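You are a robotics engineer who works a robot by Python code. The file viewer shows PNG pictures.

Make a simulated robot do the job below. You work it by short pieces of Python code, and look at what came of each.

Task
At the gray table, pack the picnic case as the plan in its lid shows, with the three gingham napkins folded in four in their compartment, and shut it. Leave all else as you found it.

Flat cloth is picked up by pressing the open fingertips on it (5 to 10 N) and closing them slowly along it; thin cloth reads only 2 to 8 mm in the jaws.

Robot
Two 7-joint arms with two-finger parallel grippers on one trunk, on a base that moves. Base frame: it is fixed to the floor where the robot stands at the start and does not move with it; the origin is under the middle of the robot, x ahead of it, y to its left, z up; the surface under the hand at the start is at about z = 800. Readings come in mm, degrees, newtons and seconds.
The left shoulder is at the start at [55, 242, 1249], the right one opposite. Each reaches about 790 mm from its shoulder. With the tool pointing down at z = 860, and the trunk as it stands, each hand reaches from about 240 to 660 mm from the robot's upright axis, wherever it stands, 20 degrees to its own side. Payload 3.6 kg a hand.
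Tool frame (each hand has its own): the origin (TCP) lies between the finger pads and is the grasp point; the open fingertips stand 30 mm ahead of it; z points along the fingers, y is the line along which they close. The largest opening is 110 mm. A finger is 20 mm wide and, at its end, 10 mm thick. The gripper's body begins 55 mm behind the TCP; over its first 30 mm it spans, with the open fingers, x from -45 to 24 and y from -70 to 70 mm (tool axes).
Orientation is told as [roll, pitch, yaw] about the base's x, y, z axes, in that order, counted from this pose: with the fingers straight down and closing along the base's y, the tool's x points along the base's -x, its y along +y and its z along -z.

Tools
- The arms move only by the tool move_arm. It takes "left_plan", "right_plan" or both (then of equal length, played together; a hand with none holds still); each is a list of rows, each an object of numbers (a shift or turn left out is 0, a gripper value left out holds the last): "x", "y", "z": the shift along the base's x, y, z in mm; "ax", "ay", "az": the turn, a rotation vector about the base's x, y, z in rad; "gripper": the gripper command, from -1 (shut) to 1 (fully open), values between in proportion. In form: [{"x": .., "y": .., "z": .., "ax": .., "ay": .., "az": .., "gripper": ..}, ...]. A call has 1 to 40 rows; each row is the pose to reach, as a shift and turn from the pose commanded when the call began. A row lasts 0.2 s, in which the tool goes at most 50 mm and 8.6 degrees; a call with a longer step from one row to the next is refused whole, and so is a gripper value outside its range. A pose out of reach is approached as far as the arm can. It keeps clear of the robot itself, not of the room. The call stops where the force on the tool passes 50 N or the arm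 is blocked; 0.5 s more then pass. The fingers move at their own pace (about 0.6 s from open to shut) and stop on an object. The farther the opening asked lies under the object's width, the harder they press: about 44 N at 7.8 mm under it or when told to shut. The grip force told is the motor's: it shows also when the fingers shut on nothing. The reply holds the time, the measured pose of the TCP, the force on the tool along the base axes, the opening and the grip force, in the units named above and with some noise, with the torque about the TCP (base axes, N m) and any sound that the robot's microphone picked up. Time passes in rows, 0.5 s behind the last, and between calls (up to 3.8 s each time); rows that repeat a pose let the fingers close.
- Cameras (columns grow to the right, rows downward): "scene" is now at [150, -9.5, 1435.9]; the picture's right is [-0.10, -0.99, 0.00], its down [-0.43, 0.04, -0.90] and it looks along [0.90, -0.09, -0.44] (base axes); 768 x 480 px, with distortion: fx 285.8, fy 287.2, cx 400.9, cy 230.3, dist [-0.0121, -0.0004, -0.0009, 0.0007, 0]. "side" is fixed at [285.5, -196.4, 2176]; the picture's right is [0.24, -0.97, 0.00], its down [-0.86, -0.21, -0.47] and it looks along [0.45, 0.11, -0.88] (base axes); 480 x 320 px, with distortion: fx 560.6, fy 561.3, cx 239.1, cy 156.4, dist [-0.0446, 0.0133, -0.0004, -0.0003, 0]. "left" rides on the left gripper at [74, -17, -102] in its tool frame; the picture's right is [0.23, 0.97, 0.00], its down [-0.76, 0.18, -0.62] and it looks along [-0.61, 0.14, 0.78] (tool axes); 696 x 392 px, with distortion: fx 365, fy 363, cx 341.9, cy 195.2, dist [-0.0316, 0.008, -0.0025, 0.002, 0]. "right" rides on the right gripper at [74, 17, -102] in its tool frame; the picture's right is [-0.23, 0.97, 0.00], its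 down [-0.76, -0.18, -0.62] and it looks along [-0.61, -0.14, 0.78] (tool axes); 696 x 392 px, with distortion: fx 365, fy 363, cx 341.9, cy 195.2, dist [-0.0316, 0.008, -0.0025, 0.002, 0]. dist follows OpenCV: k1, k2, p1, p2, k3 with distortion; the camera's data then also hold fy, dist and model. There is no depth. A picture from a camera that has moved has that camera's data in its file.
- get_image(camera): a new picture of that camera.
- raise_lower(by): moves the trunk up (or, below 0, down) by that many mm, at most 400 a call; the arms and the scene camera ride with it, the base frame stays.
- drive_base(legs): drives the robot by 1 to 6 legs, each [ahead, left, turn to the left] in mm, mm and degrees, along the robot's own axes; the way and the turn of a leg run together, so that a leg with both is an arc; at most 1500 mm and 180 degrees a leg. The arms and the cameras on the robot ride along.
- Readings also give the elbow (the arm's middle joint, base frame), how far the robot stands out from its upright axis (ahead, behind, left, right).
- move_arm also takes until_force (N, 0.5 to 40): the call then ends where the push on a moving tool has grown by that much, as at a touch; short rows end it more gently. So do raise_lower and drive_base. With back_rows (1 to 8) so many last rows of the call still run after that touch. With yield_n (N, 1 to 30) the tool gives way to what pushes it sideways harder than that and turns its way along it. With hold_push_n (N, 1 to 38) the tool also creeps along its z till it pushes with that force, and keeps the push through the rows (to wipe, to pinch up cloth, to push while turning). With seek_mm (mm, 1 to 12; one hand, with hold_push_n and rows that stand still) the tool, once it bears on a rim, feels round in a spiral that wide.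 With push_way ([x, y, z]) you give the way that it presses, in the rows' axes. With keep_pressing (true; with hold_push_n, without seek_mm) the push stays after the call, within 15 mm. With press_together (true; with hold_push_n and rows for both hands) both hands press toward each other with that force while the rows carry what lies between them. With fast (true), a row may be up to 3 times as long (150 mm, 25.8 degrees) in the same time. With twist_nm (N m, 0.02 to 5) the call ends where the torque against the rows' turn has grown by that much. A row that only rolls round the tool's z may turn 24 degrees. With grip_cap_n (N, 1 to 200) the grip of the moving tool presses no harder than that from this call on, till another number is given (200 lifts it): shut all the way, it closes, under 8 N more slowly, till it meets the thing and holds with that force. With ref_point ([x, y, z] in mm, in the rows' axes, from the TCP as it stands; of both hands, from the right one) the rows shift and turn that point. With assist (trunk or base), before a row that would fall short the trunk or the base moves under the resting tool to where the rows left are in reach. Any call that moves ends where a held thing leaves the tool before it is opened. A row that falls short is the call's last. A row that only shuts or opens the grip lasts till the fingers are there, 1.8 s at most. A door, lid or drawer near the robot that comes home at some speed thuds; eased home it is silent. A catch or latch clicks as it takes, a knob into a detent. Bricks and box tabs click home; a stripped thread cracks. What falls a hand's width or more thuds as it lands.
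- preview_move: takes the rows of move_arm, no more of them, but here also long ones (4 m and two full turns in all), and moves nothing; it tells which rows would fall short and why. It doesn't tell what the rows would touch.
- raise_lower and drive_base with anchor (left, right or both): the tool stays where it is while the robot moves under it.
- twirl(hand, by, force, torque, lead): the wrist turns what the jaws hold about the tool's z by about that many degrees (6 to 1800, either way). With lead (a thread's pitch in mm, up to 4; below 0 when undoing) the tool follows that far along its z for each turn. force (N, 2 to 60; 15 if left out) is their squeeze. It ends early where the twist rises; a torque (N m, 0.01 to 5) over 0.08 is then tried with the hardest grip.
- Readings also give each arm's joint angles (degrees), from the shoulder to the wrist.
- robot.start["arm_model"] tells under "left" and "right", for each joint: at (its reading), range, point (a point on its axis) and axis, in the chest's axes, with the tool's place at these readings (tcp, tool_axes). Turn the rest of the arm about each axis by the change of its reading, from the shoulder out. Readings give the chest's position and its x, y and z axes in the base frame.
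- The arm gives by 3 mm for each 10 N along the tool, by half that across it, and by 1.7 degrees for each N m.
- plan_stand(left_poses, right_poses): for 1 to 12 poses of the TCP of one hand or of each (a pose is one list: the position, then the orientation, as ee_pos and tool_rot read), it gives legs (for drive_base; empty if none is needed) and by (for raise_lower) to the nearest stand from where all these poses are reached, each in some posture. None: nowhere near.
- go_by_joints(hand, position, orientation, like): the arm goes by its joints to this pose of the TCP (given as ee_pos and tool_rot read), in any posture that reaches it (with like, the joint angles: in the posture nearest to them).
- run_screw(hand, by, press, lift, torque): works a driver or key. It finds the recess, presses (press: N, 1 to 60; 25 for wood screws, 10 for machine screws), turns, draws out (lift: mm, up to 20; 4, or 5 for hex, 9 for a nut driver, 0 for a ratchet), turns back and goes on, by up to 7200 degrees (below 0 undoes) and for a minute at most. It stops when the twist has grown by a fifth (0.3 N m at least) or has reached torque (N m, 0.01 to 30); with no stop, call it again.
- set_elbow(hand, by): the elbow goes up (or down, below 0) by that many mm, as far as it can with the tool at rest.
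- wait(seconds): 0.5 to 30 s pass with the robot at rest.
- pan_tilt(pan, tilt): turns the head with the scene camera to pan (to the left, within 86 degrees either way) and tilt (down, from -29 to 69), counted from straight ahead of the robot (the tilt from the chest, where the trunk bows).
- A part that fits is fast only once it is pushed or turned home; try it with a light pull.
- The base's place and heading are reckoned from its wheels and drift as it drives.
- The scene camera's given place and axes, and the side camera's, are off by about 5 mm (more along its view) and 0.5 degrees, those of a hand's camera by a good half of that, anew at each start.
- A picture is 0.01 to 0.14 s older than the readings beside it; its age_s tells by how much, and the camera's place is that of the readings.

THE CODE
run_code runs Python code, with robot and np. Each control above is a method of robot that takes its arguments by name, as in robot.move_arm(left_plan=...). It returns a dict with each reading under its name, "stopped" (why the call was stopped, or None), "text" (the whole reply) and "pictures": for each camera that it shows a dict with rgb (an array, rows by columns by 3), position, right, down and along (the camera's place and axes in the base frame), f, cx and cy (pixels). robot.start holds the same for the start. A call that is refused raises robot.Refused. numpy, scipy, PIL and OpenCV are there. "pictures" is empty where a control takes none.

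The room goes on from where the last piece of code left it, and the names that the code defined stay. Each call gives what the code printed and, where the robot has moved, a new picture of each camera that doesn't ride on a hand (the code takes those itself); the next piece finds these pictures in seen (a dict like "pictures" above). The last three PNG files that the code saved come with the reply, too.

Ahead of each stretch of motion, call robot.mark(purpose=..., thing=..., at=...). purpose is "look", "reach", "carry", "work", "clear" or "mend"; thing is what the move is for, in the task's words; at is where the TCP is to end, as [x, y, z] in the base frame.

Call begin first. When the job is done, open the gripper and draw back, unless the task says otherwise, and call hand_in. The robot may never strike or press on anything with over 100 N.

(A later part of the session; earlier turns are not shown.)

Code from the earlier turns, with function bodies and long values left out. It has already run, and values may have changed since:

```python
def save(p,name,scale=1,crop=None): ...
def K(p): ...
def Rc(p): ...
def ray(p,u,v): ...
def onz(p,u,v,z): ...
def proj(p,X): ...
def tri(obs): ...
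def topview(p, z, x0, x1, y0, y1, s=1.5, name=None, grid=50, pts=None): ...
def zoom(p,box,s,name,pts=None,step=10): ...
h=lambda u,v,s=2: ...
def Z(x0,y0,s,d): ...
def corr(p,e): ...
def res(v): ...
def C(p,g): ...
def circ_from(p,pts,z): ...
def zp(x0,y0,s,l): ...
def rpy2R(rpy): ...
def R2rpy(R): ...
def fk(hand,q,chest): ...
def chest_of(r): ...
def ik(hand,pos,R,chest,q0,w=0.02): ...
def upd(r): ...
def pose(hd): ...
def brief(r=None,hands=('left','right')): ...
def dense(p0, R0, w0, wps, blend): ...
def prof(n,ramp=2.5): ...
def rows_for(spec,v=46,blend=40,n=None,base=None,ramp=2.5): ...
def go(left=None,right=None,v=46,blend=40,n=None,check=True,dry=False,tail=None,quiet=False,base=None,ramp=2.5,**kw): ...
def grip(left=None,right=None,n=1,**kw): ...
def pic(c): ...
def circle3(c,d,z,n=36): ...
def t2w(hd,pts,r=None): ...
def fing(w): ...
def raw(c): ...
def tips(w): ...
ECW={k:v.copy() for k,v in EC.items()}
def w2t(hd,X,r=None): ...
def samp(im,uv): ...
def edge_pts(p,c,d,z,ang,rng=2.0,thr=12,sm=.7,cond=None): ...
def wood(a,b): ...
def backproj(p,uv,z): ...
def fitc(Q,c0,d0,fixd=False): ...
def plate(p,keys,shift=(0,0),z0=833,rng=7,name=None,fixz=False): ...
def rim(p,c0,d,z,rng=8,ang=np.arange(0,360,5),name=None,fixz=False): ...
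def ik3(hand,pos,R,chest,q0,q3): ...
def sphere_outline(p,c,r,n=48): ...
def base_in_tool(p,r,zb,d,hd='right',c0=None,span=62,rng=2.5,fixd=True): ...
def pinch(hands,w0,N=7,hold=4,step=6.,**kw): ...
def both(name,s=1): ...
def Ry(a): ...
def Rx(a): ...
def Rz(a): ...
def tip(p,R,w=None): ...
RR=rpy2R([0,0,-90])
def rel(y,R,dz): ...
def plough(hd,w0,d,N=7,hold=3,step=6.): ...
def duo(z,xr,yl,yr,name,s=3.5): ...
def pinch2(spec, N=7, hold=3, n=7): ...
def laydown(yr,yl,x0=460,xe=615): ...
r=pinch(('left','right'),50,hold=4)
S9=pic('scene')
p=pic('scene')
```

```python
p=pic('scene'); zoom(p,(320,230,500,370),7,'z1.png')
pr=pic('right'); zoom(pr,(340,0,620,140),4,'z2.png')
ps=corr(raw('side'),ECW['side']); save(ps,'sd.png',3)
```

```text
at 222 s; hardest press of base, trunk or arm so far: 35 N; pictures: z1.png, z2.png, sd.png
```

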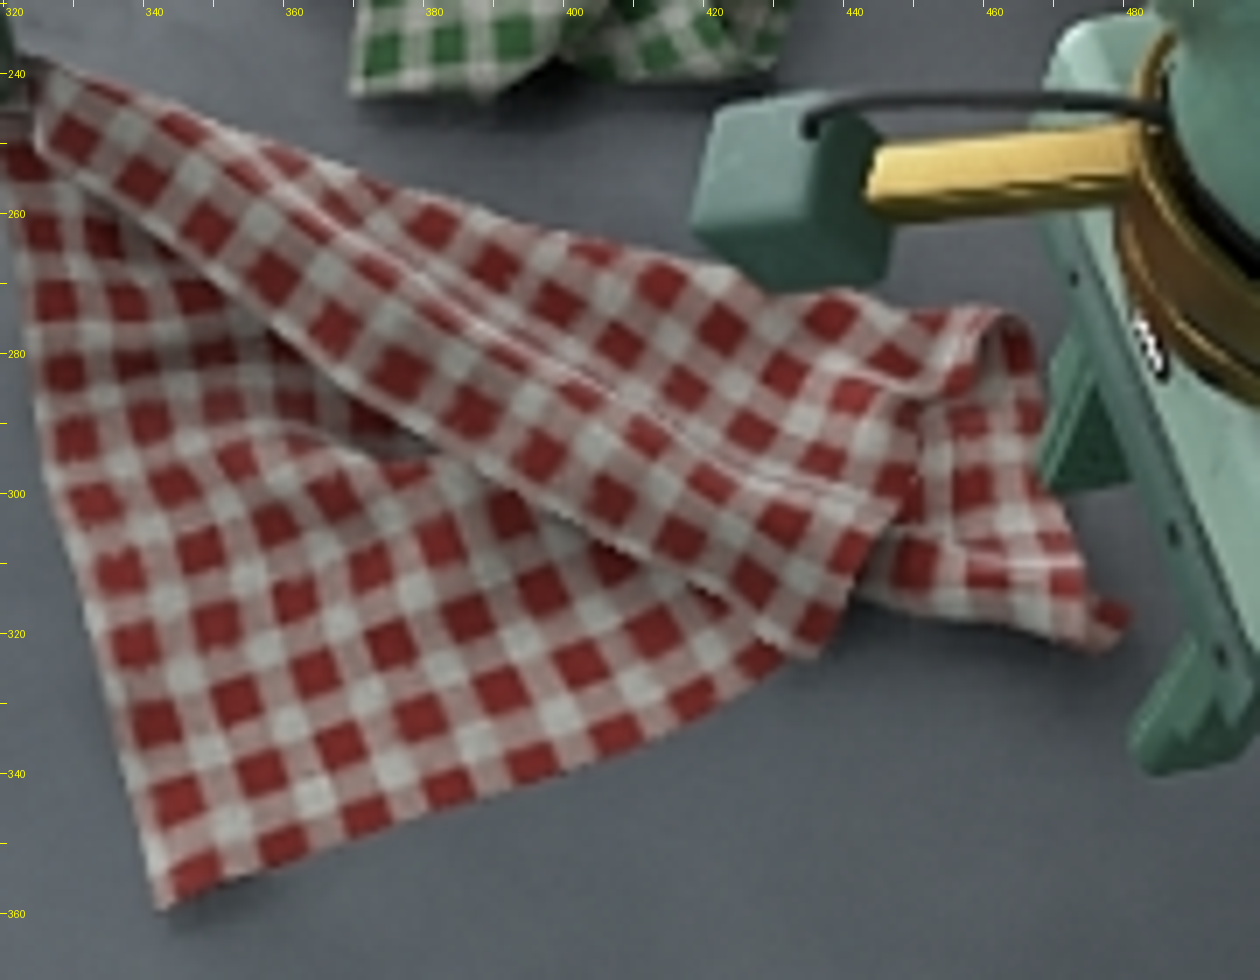

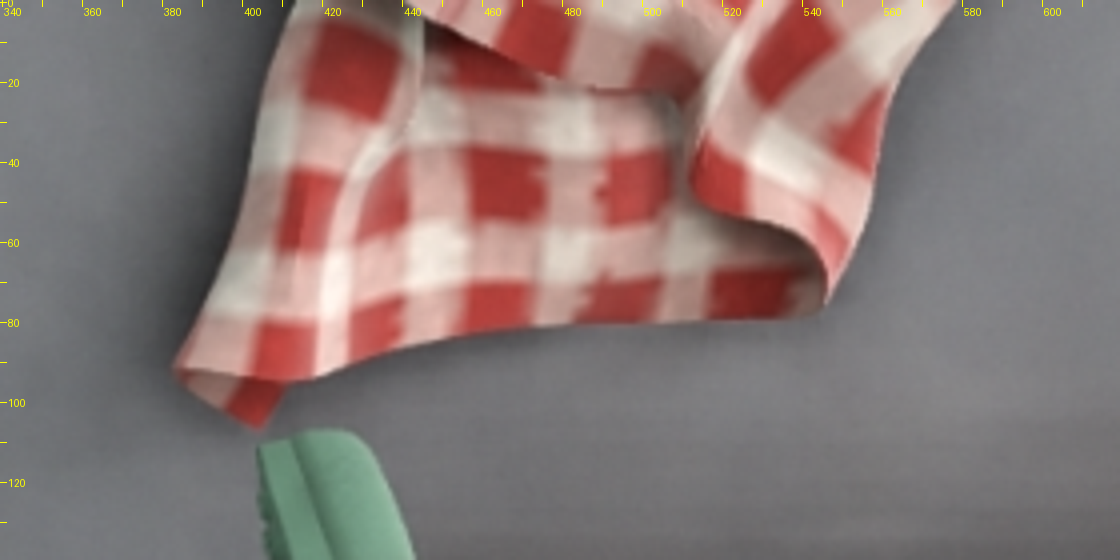

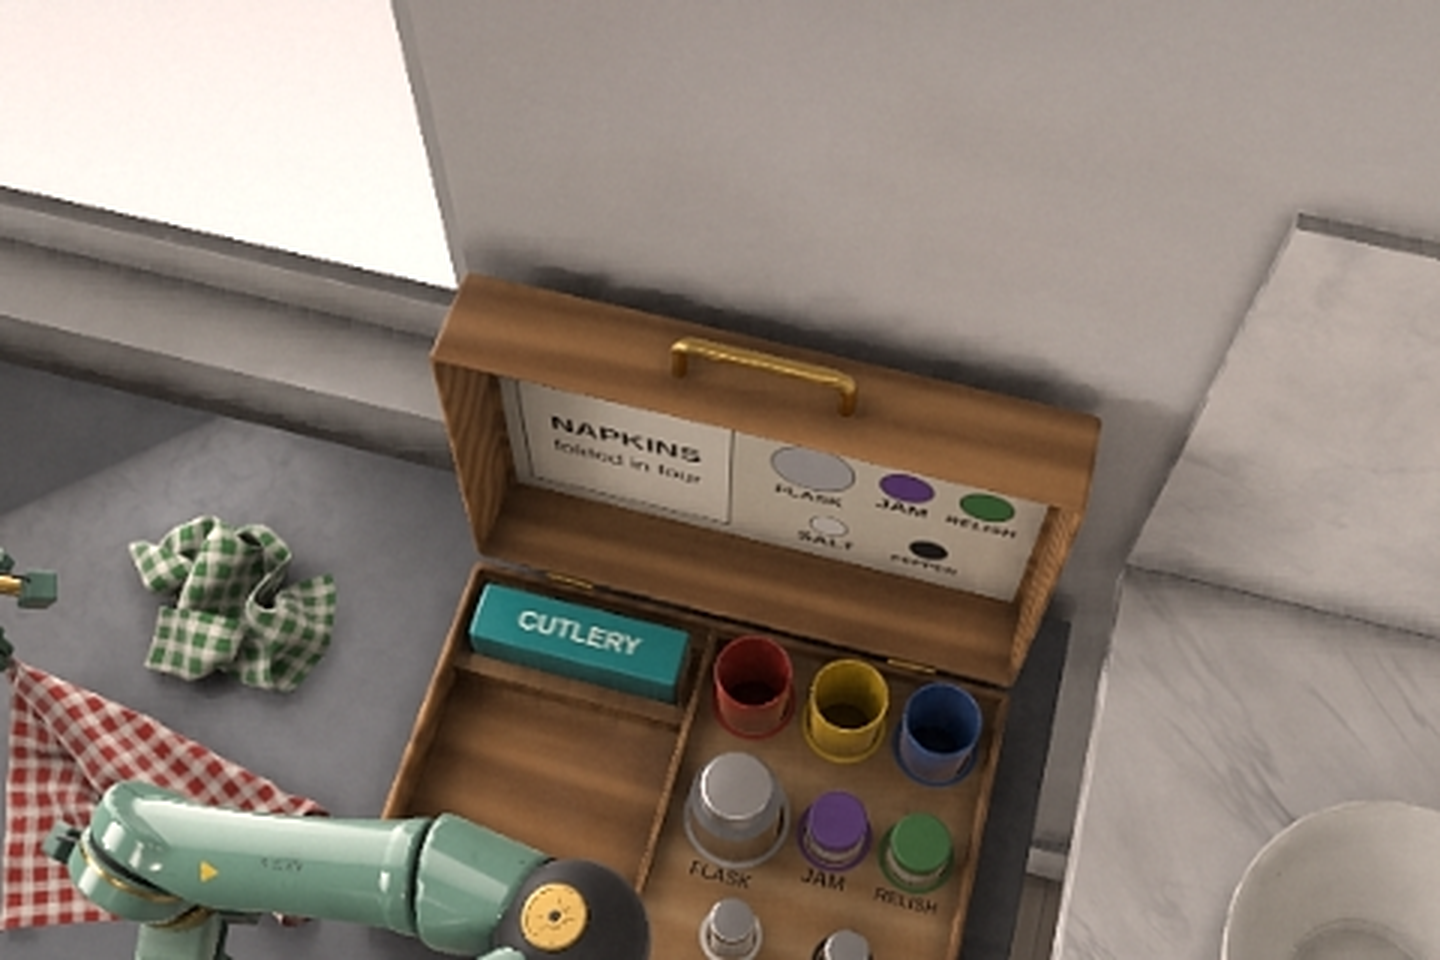

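```python
p=pic('scene')
for nm,uv in dict(NR=(434,323.5),e1=(415,311),e2=(385,294),r1=(446,303),r2=(440,314)).items():
    print(nm,[np.round(onz(p,*uv,z)[:2],1) for z in (802,810,820)])
topview(p,806,460,660,170,400,4.5,'t.png',20)
```

```text
NR [array([509.9, 275.8]), array([506.6, 276.7]), array([502.5, 277.8])]
e1 [array([533.6, 309.4]), array([529.9, 309.7]), array([525.3, 310.2])]
e2 [array([568. , 366.4]), array([563.8, 365.9]), array([558.5, 365.3])]
r1 [array([549.8, 250.3]), array([545.9, 251.6]), array([541. , 253.3])]
r2 [array([527.9, 263.4]), array([524.4, 264.6]), array([519.9, 266. ])]
at 222 s; hardest press of base, trunk or arm so far: 35 N; pictures: t.png
```

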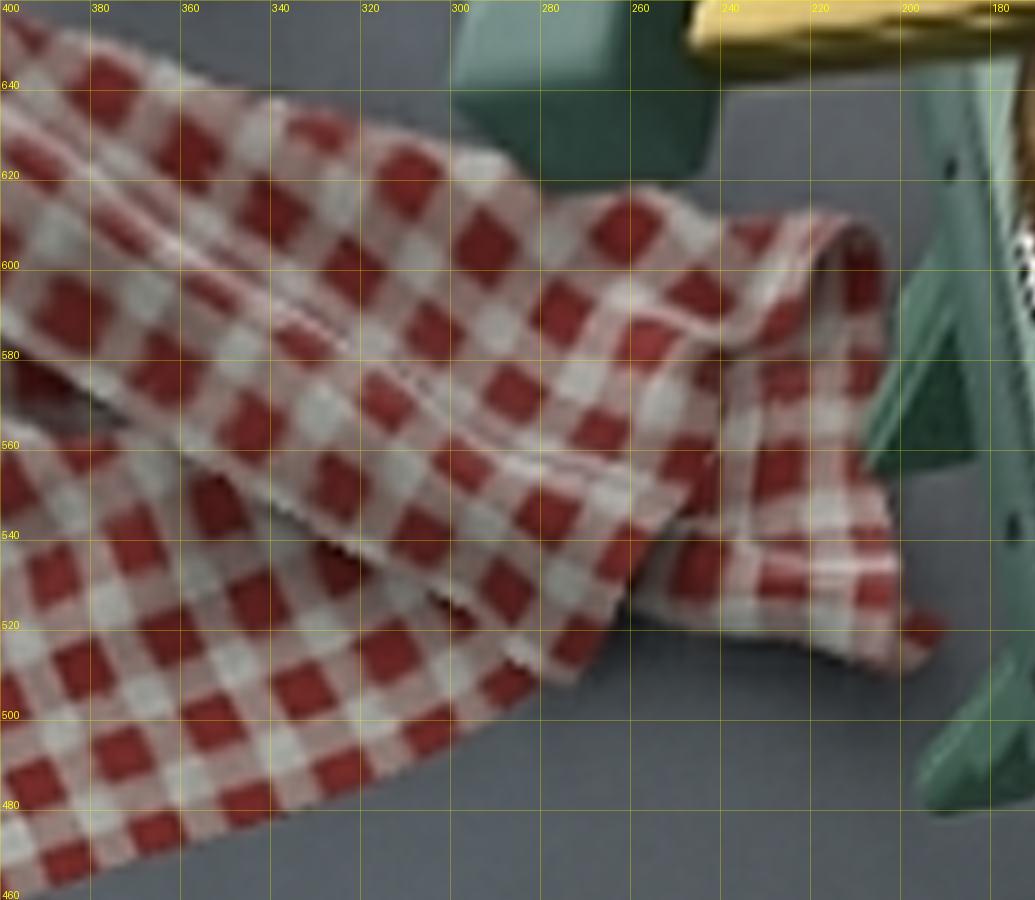

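```python
robot.mark(purpose='mend',thing='red napkin',at=[554,270,832])
go(right=[([554,270,872],[0,0,-124],48)],v=36)
pr=pic('right'); Rq=rpy2R([0,0,-124]); c=np.array([554,270,806.])
pts=[c+Rq[:,1]*a+Rq[:,0]*b for a in (-34,-24,24,34) for b in (-10,10)]
topview(pr,806,480,640,200,360,5,'t.png',20,pts=pts); save(pr,'r.png',1.5)
```

```text
t 224.2 stopped=None base [134.3, 341.8, 0.4]
 R p[554.2, 270.3, 871.9] r[0.1, 0.1, -124.0] F[0.0, -0.1, 0.4] T[0.01, 0.01, 0.01] w47.0 gf0.0 q[94, 26, -99, 111, -129, 97, 2] el[511, -12, 1111]
  right joints allow a turn about the tool's z of: [190.0, -180.0]
  hardest press of base, trunk or arm so far: 35 N
at 224 s; hardest press of base, trunk or arm so far: 35 N; pictures: scene, side, t.png, r.png
```

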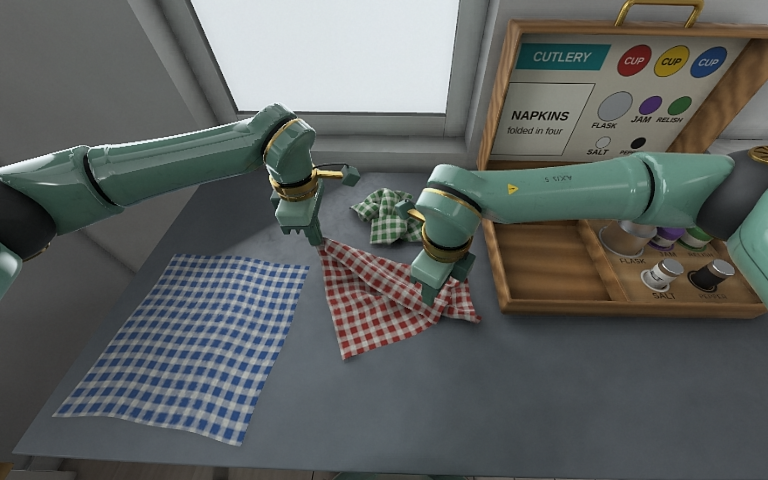

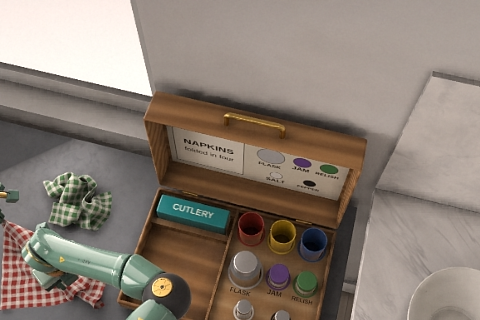

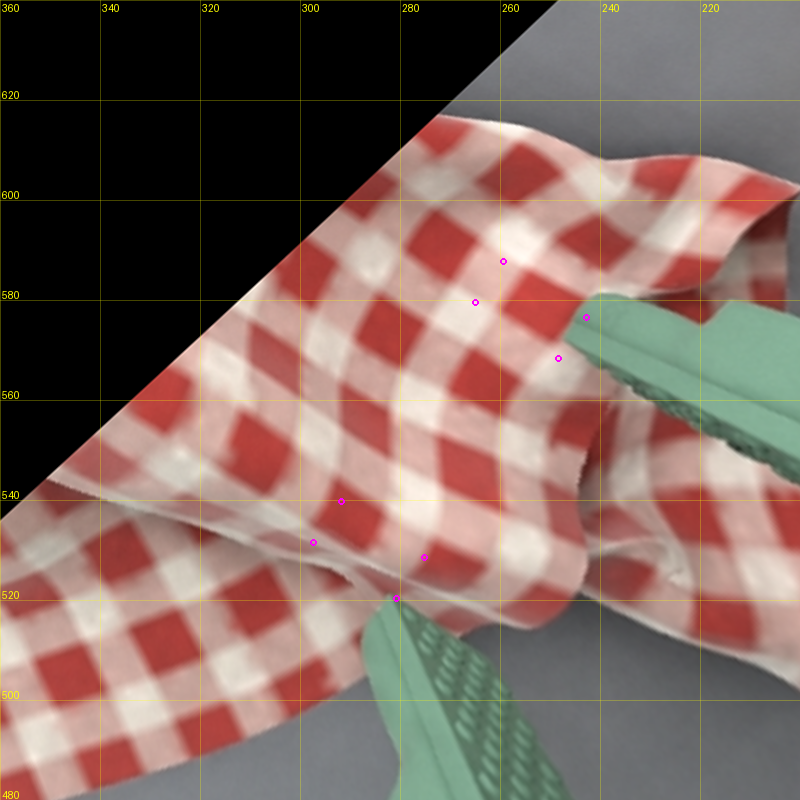

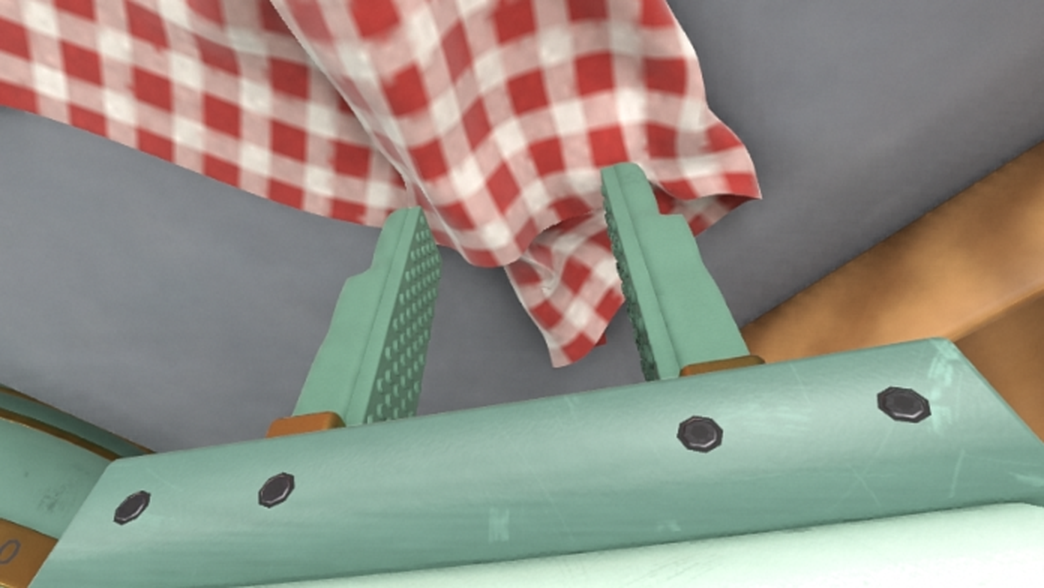

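```python
pr=pic('right')
zoom(pr,(200,40,520,240),4,'z2.png')
for nm,(a,b) in dict(arch=((446,303),(336,178)),).items():
    print(nm,tri([(p,*a),(pr,*b)]))
# rays of scene features drawn into the hand picture
pts=[]
for uv in ((434,323.5),(446,303),(429,304.5),(415,307),(425,314)):
    for z in (802,812,822,832,842):
        q=onz(p,*uv,z)-np.array([0,4.5,0]); pts.append(proj(pr,q[None])[0]); 
    print(uv,np.round(pts[-5:],0).tolist())
```

```text
arch (array([535.3, 255.5, 831.3]), [0.3, 0.3])
(434, 323.5) [[284.0, 158.0], [275.0, 172.0], [266.0, 187.0], [256.0, 203.0], [246.0, 220.0]]
(446, 303) [[369.0, 139.0], [361.0, 153.0], [353.0, 169.0], [343.0, 185.0], [334.0, 202.0]]
(429, 304.5) [[319.0, 104.0], [309.0, 119.0], [299.0, 135.0], [289.0, 152.0], [277.0, 170.0]]
(415, 307) [[269.0, 76.0], [258.0, 91.0], [247.0, 107.0], [235.0, 125.0], [222.0, 143.0]]
(425, 314) [[282.0, 119.0], [272.0, 134.0], [262.0, 149.0], [251.0, 166.0], [240.0, 184.0]]
at 224 s; hardest press of base, trunk or arm so far: 35 N; pictures: z2.png
```

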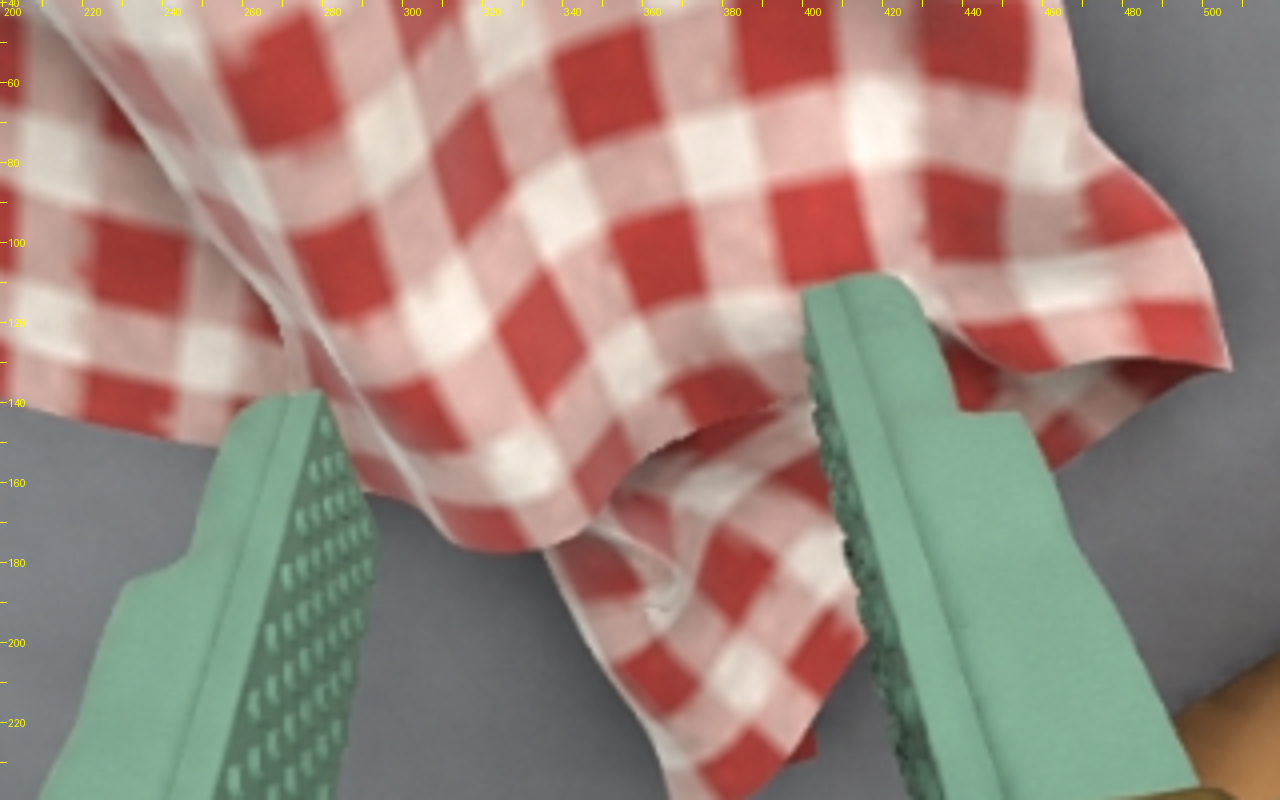

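```python
robot.mark(purpose='mend',thing='red napkin',at=[539,267,843])
go(right=[([540,267,862],[0,0,-122],52),([539,267,843],[0,0,-120],52)],v=20,blend=8,tail=[40,28,16,6,0,0])
save(pic('right'),'r.png',1.5)
```

```text
t 227.7 stopped=None base [134.3, 341.8, 0.4]
 R p[539.3, 267.3, 843.5] r[-0.2, -0.3, -119.9] F[0.4, 0.3, 1.6] T[-0.02, 0.08, 0.0] w3.0 gf44.2 q[92, 26, -102, 113, -132, 95, 1] el[508, -13, 1096]
  left_mean force: [-0.37, -0.06, -0.06]
  right_mean force: [0.47, 0.15, 0.83]
  right joints allow a turn about the tool's z of: [190.0, -190.0]
  hardest press of base, trunk or arm so far: 35 N
at 228 s; hardest press of base, trunk or arm so far: 35 N; pictures: scene, side, r.png
```

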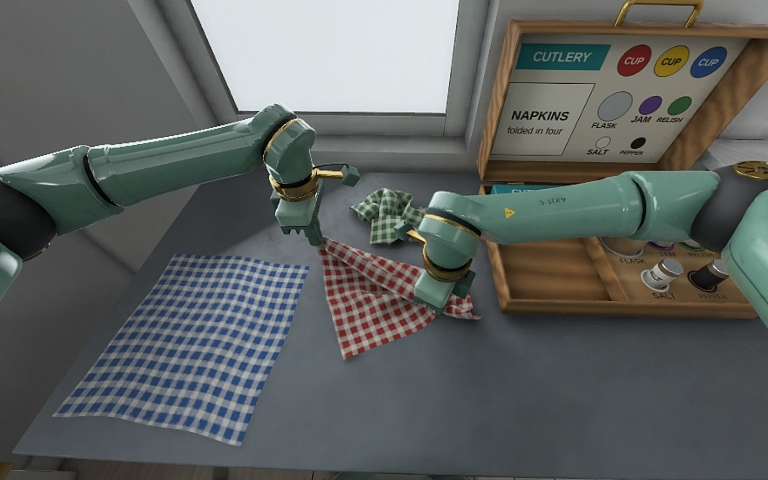

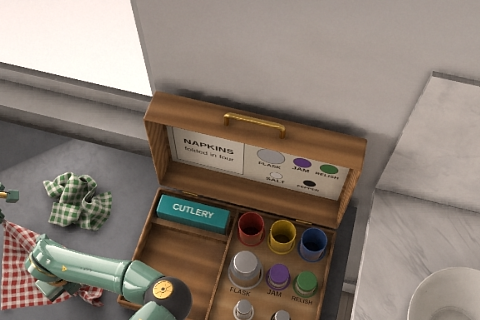

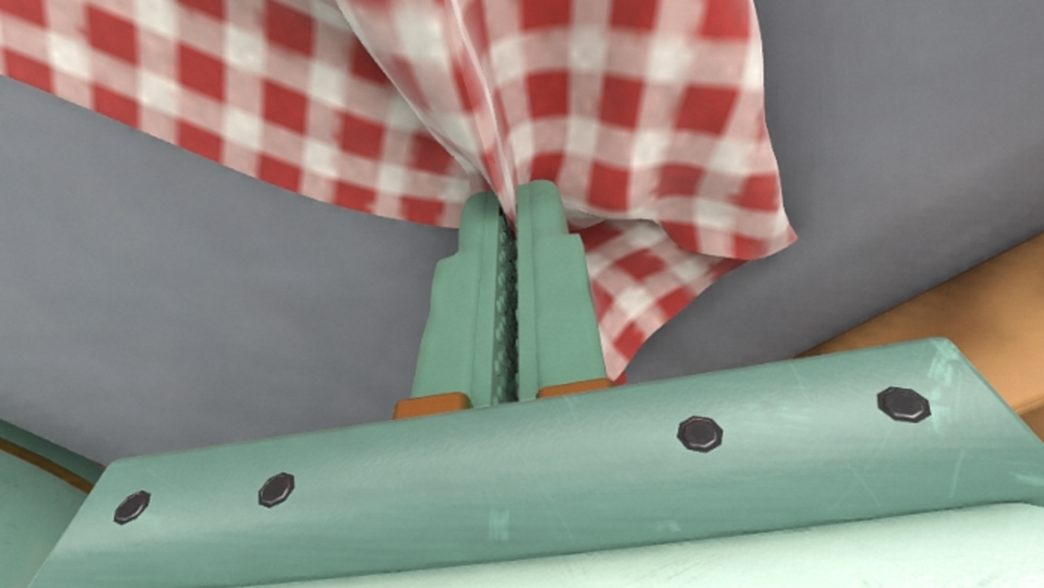

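```python
robot.mark(purpose='mend',thing='red napkin',at=[630,212,1105])
go(left=[([640,492,960],[0,0,90],None),([630,481,1108],[0,0,90],None)],right=[([590,236,940],[0,0,-103],None),([630,212,1105],[0,0,-90],None)],v=36,blend=60)
p=pic('scene'); save(p,'s.png',2); both('b.png',1)
```

```text
t 230.1 stopped=None base [134.3, 341.8, 0.4]
 L p[630.2, 480.5, 1108.1] r[0.1, 0.3, 90.2] F[-0.4, -1.3, 0.0] T[-0.03, -0.05, -0.01] w2.1 gf25.0 q[117, 32, -84, 94, -121, 128, -71] el[484, 721, 1228]
 R p[630.1, 212.2, 1105.5] r[-0.2, 0.5, -90.3] F[0.2, 1.3, -0.1] T[0.01, 0.03, -0.05] w2.9 gf43.8 q[126, 30, -98, 94, -105, 114, -64] el[478, -34, 1266]
  left joints allow a turn about the tool's z of: [100.0, -270.0]
  right joints allow a turn about the tool's z of: [260.0, -110.0]
  hardest press of base, trunk or arm so far: 35 N
at 231 s; hardest press of base, trunk or arm so far: 35 N; pictures: scene, side, s.png, b.png
```

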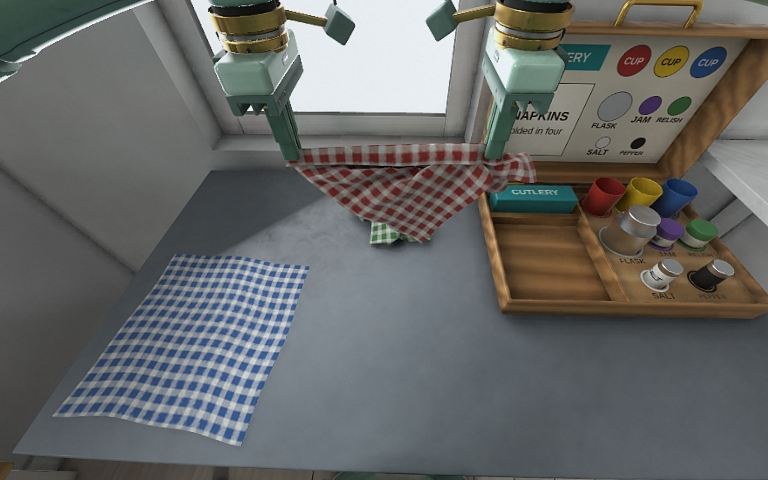

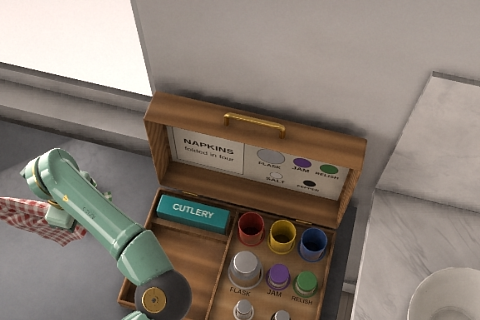

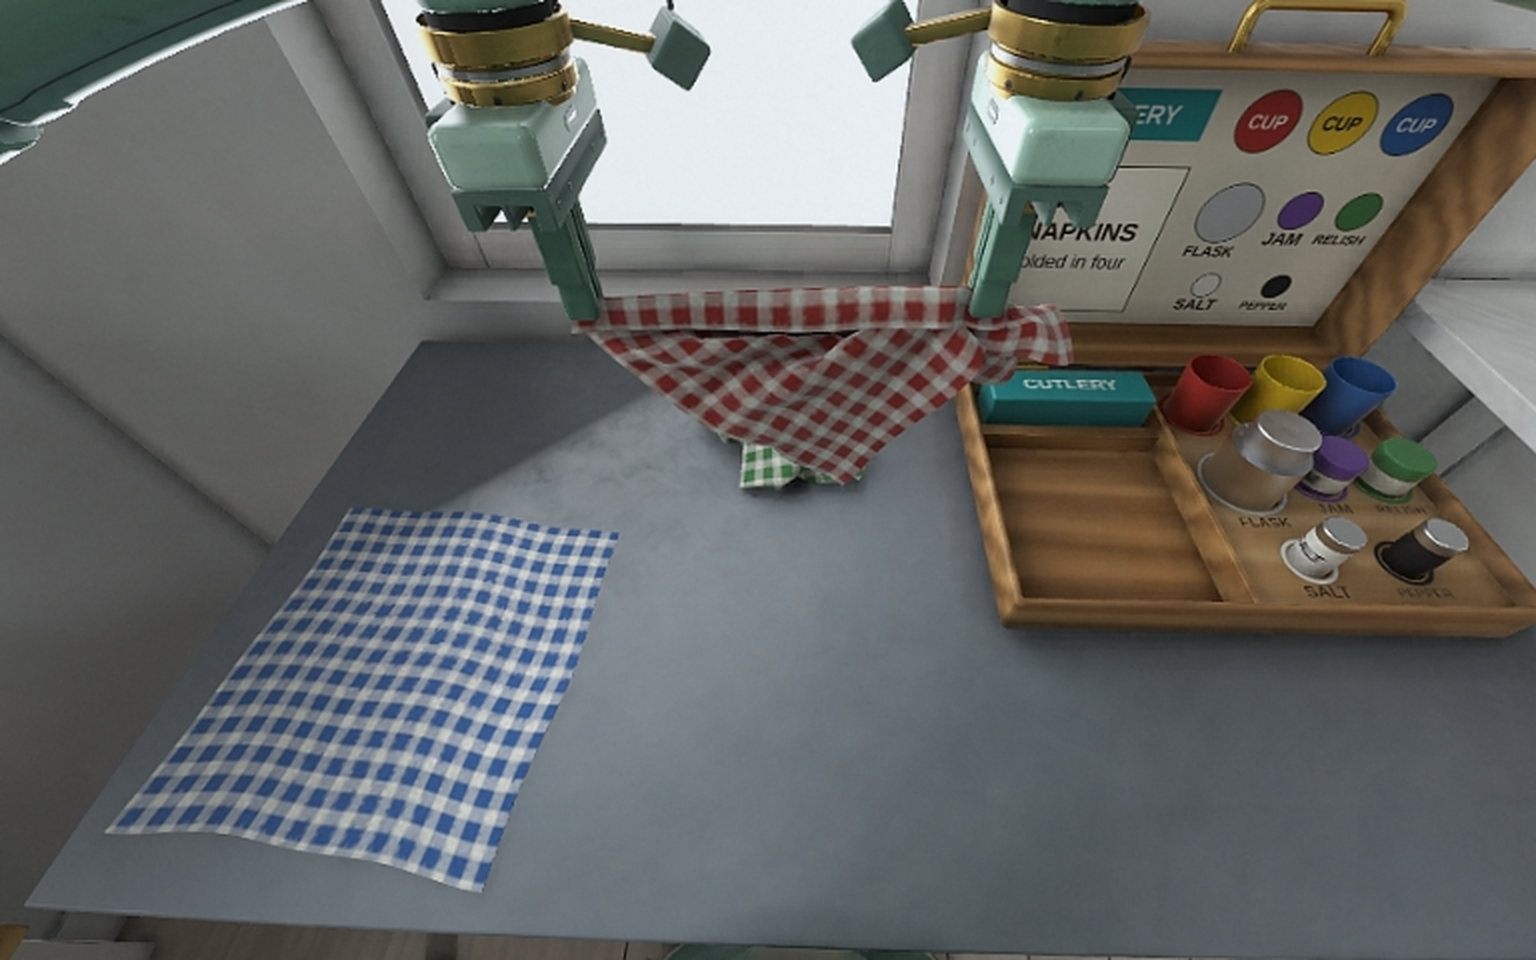

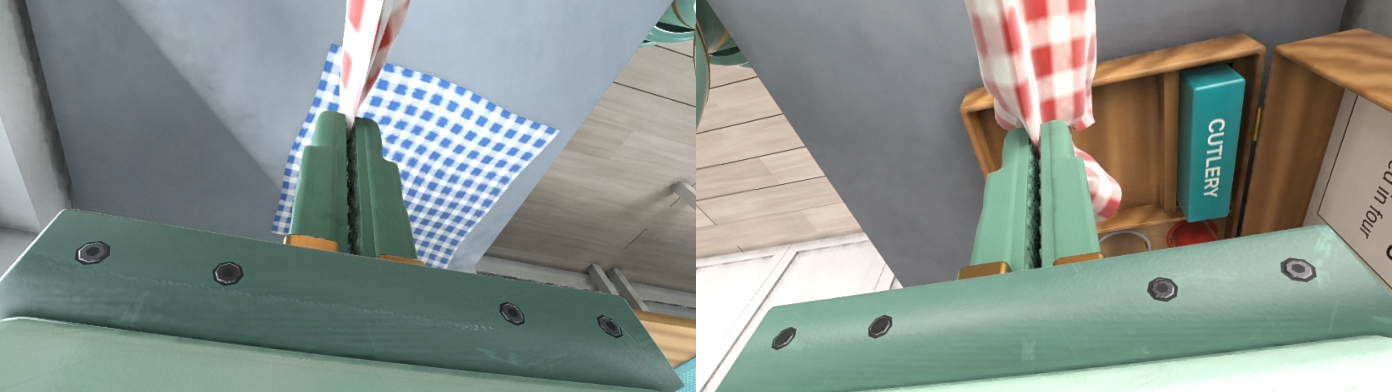

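```python
zoom(p,(280,130,550,250),5,'z1.png')
zoom(pic('right'),(240,0,480,240),4,'z2.png')
ps=corr(raw('side'),ECW['side']); zoom(ps,(0,170,130,270),7,'sd.png')
```

```text
at 231 s; hardest press of base, trunk or arm so far: 35 N; pictures: z1.png, z2.png, sd.png
```

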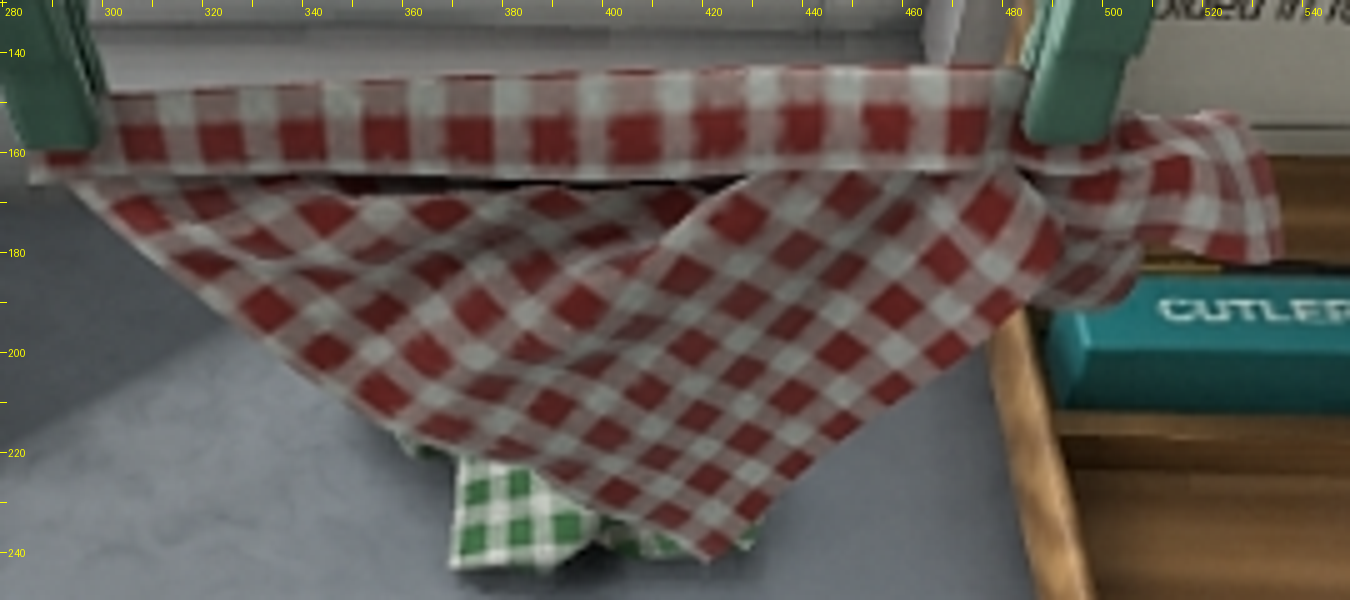

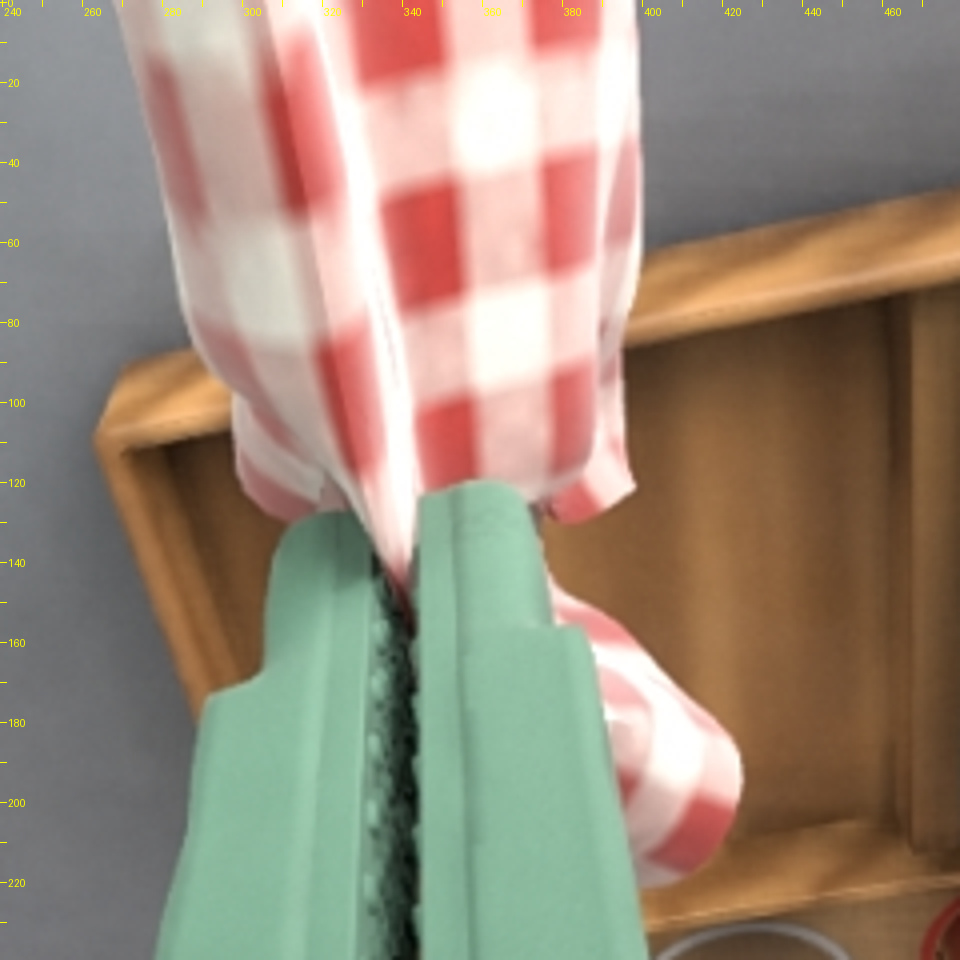

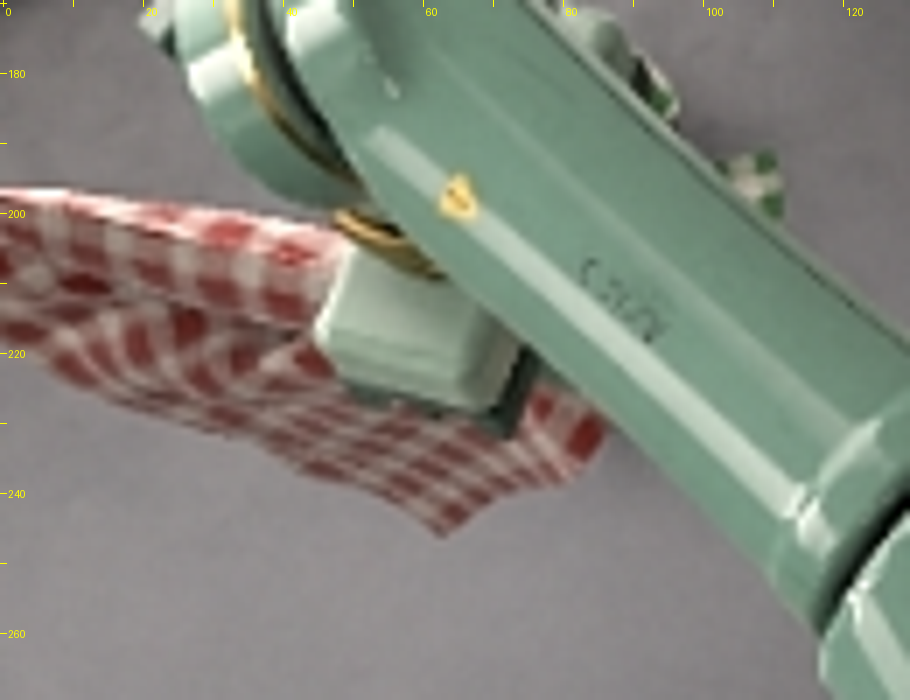

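```python
Lw=[([615,465,1157],[0,0,90],None),([590,450,1203],[0,0,90],None)]
Rw=[tip([620,240,990],Rx(25)@RR),tip([610,310,935],Rx(55)@RR),tip([590,415,918],Rx(85)@RR)]
go(left=Lw,right=Rw,v=40,blend=50,dry=True)
```

```text
15 rows: every row is in reach
at 231 s; hardest press of base, trunk or arm so far: 35 N; pictures: scene, side
```

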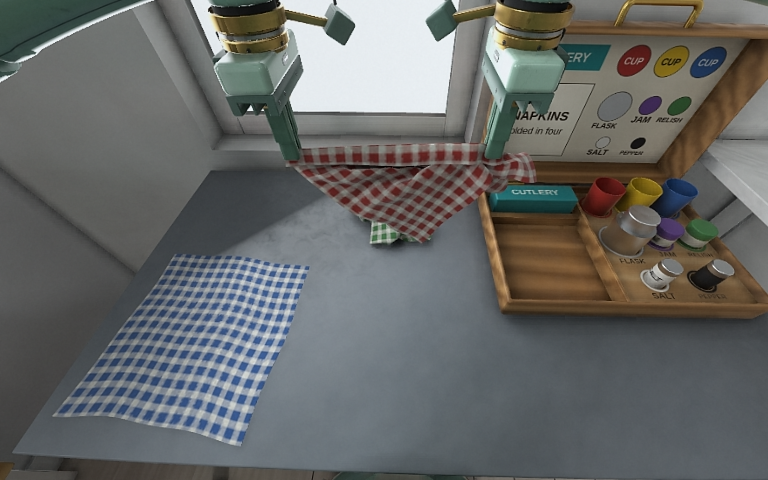

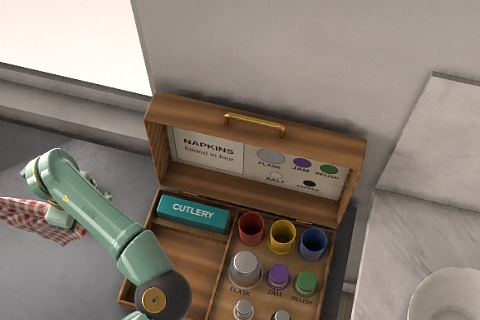

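```python
def spans(pl):
    out=[]
    P={hd:pose(hd) for hd in ('left','right')}
    from scipy.spatial.transform import Rotation as Ro
    for a,b in zip(pl['left_plan'],pl['right_plan']):
        q=[]
        for hd,r in (('left',a),('right',b)):
            R=Ro.from_rotvec([r['ax'],r['ay'],r['az']]).as_matrix()@P[hd][1]
            q.append(P[hd][0]+[r['x'],r['y'],r['z']]+22*R[:,2])
        out.append(round(float(np.linalg.norm(q[0]-q[1]))))
    return out
Rw=[tip([622,235,1015],Rx(22)@RR),tip([610,305,950],Rx(52)@RR),tip([590,415,918],Rx(85)@RR)]
sp=spans(rows_for(dict(left=Lw,right=Rw),40,50)); print(sp)
if max(sp)<=271:
    robot.mark(purpose='mend',thing='red napkin',at=[590,385,921])
    go(left=Lw,right=Rw,v=40,blend=50)
    p=pic('scene'); zoom(p,(250,60,520,330),4,'z1.png'); save(pic('right'),'r.png',1.5)
```

```text
[266, 261, 256, 252, 248, 246, 245, 244, 245, 246, 248, 251, 258, 263, 266]
t 234.6 stopped=None base [134.3, 341.7, 0.4]
 L p[589.6, 450.5, 1201.2] r[0.2, -0.4, 90.1] F[-0.2, -0.5, -4.9] T[0.07, -0.02, 0.0] w1.9 gf25.7 q[129, 26, -83, 90, -117, 140, -74] el[471, 693, 1289]
 R p[589.9, 385.0, 921.9] r[2.7, 85.0, -87.7] F[0.6, 0.4, 5.2] T[0.05, 0.01, 0.05] w2.9 gf43.9 q[49, 29, -60, 99, -70, 41, -84] el[409, -32, 933]
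  left joints allow a turn about the tool's z of: [100.0, -260.0]
  right joints allow a turn about the tool's z of: [360.0, -90.0]
  hardest press of base, trunk or arm so far: 35 N
at 235 s; hardest press of base, trunk or arm so far: 35 N; pictures: scene, side, z1.png, r.png
```

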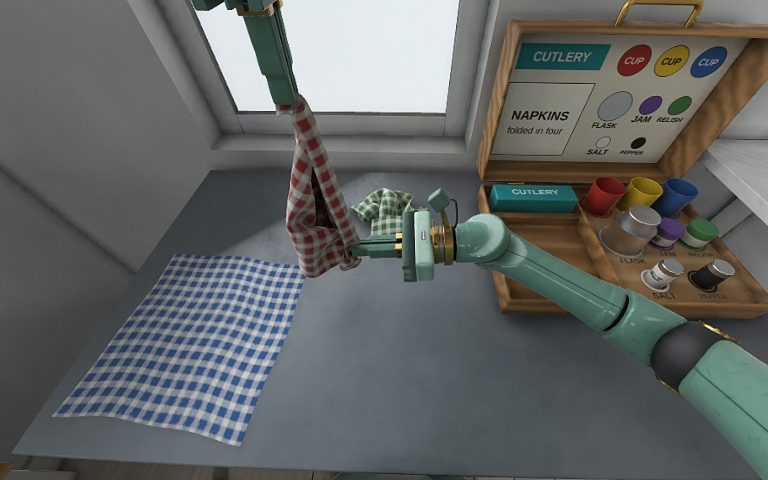

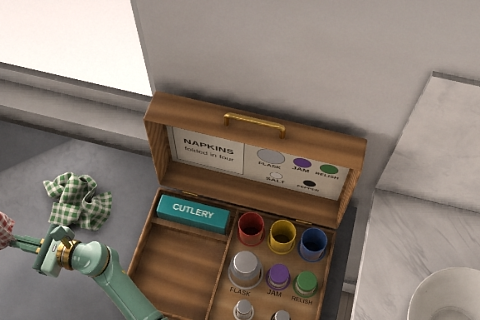

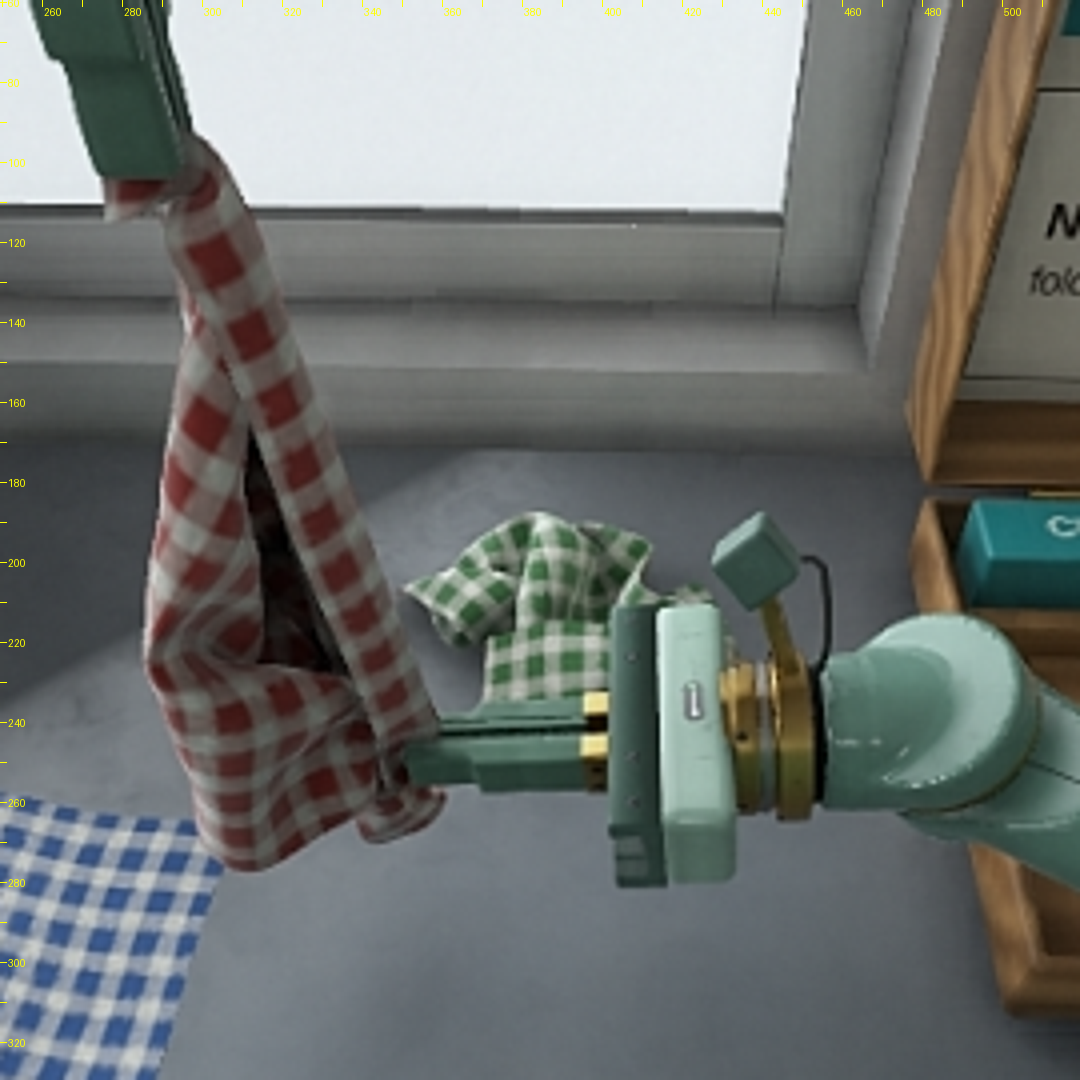

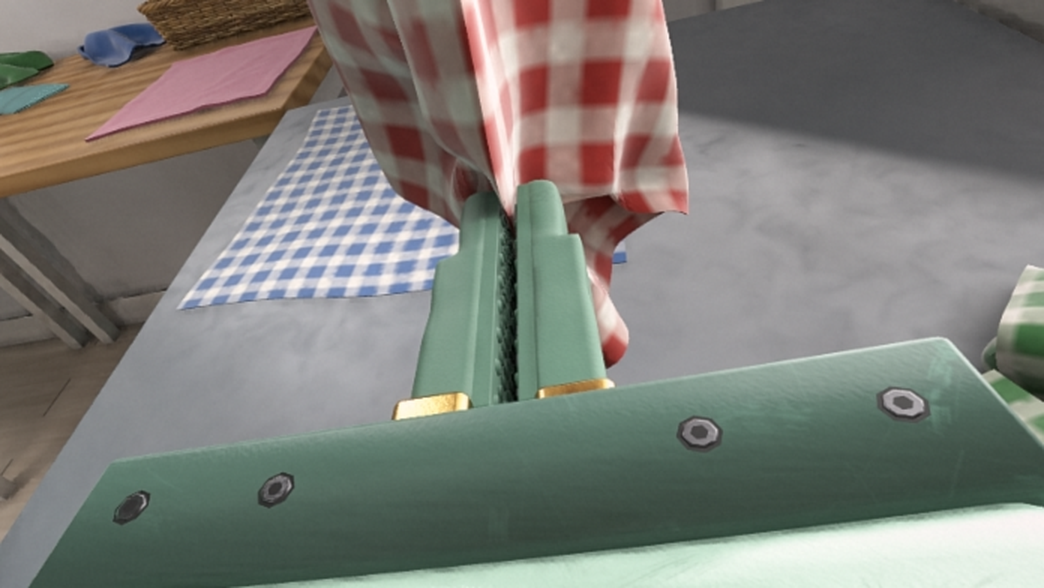

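```python
robot.mark(purpose='mend',thing='red napkin',at=[590,385,926])
pR,RRc=pose('right')
go(right=[(pR+[0,0,4],RRc,70)],n=4)
p=pic('scene'); zoom(p,(250,60,520,330),4,'z1.png'); save(pic('right'),'r.png',1.5)
```

```text
t 237.4 stopped=None base [134.3, 341.8, 0.4]
 R p[589.8, 384.5, 923.5] r[-0.1, 84.7, -90.4] F[0.4, 0.1, 0.6] T[-0.07, -0.01, 0.05] w69.6 gf0.0 q[50, 29, -60, 99, -70, 40, -83] el[410, -33, 935]
  right joints allow a turn about the tool's z of: [360.0, -90.0]
  hardest press of base, trunk or arm so far: 35 N
at 239 s; hardest press of base, trunk or arm so far: 35 N; pictures: scene, side, z1.png, r.png
```

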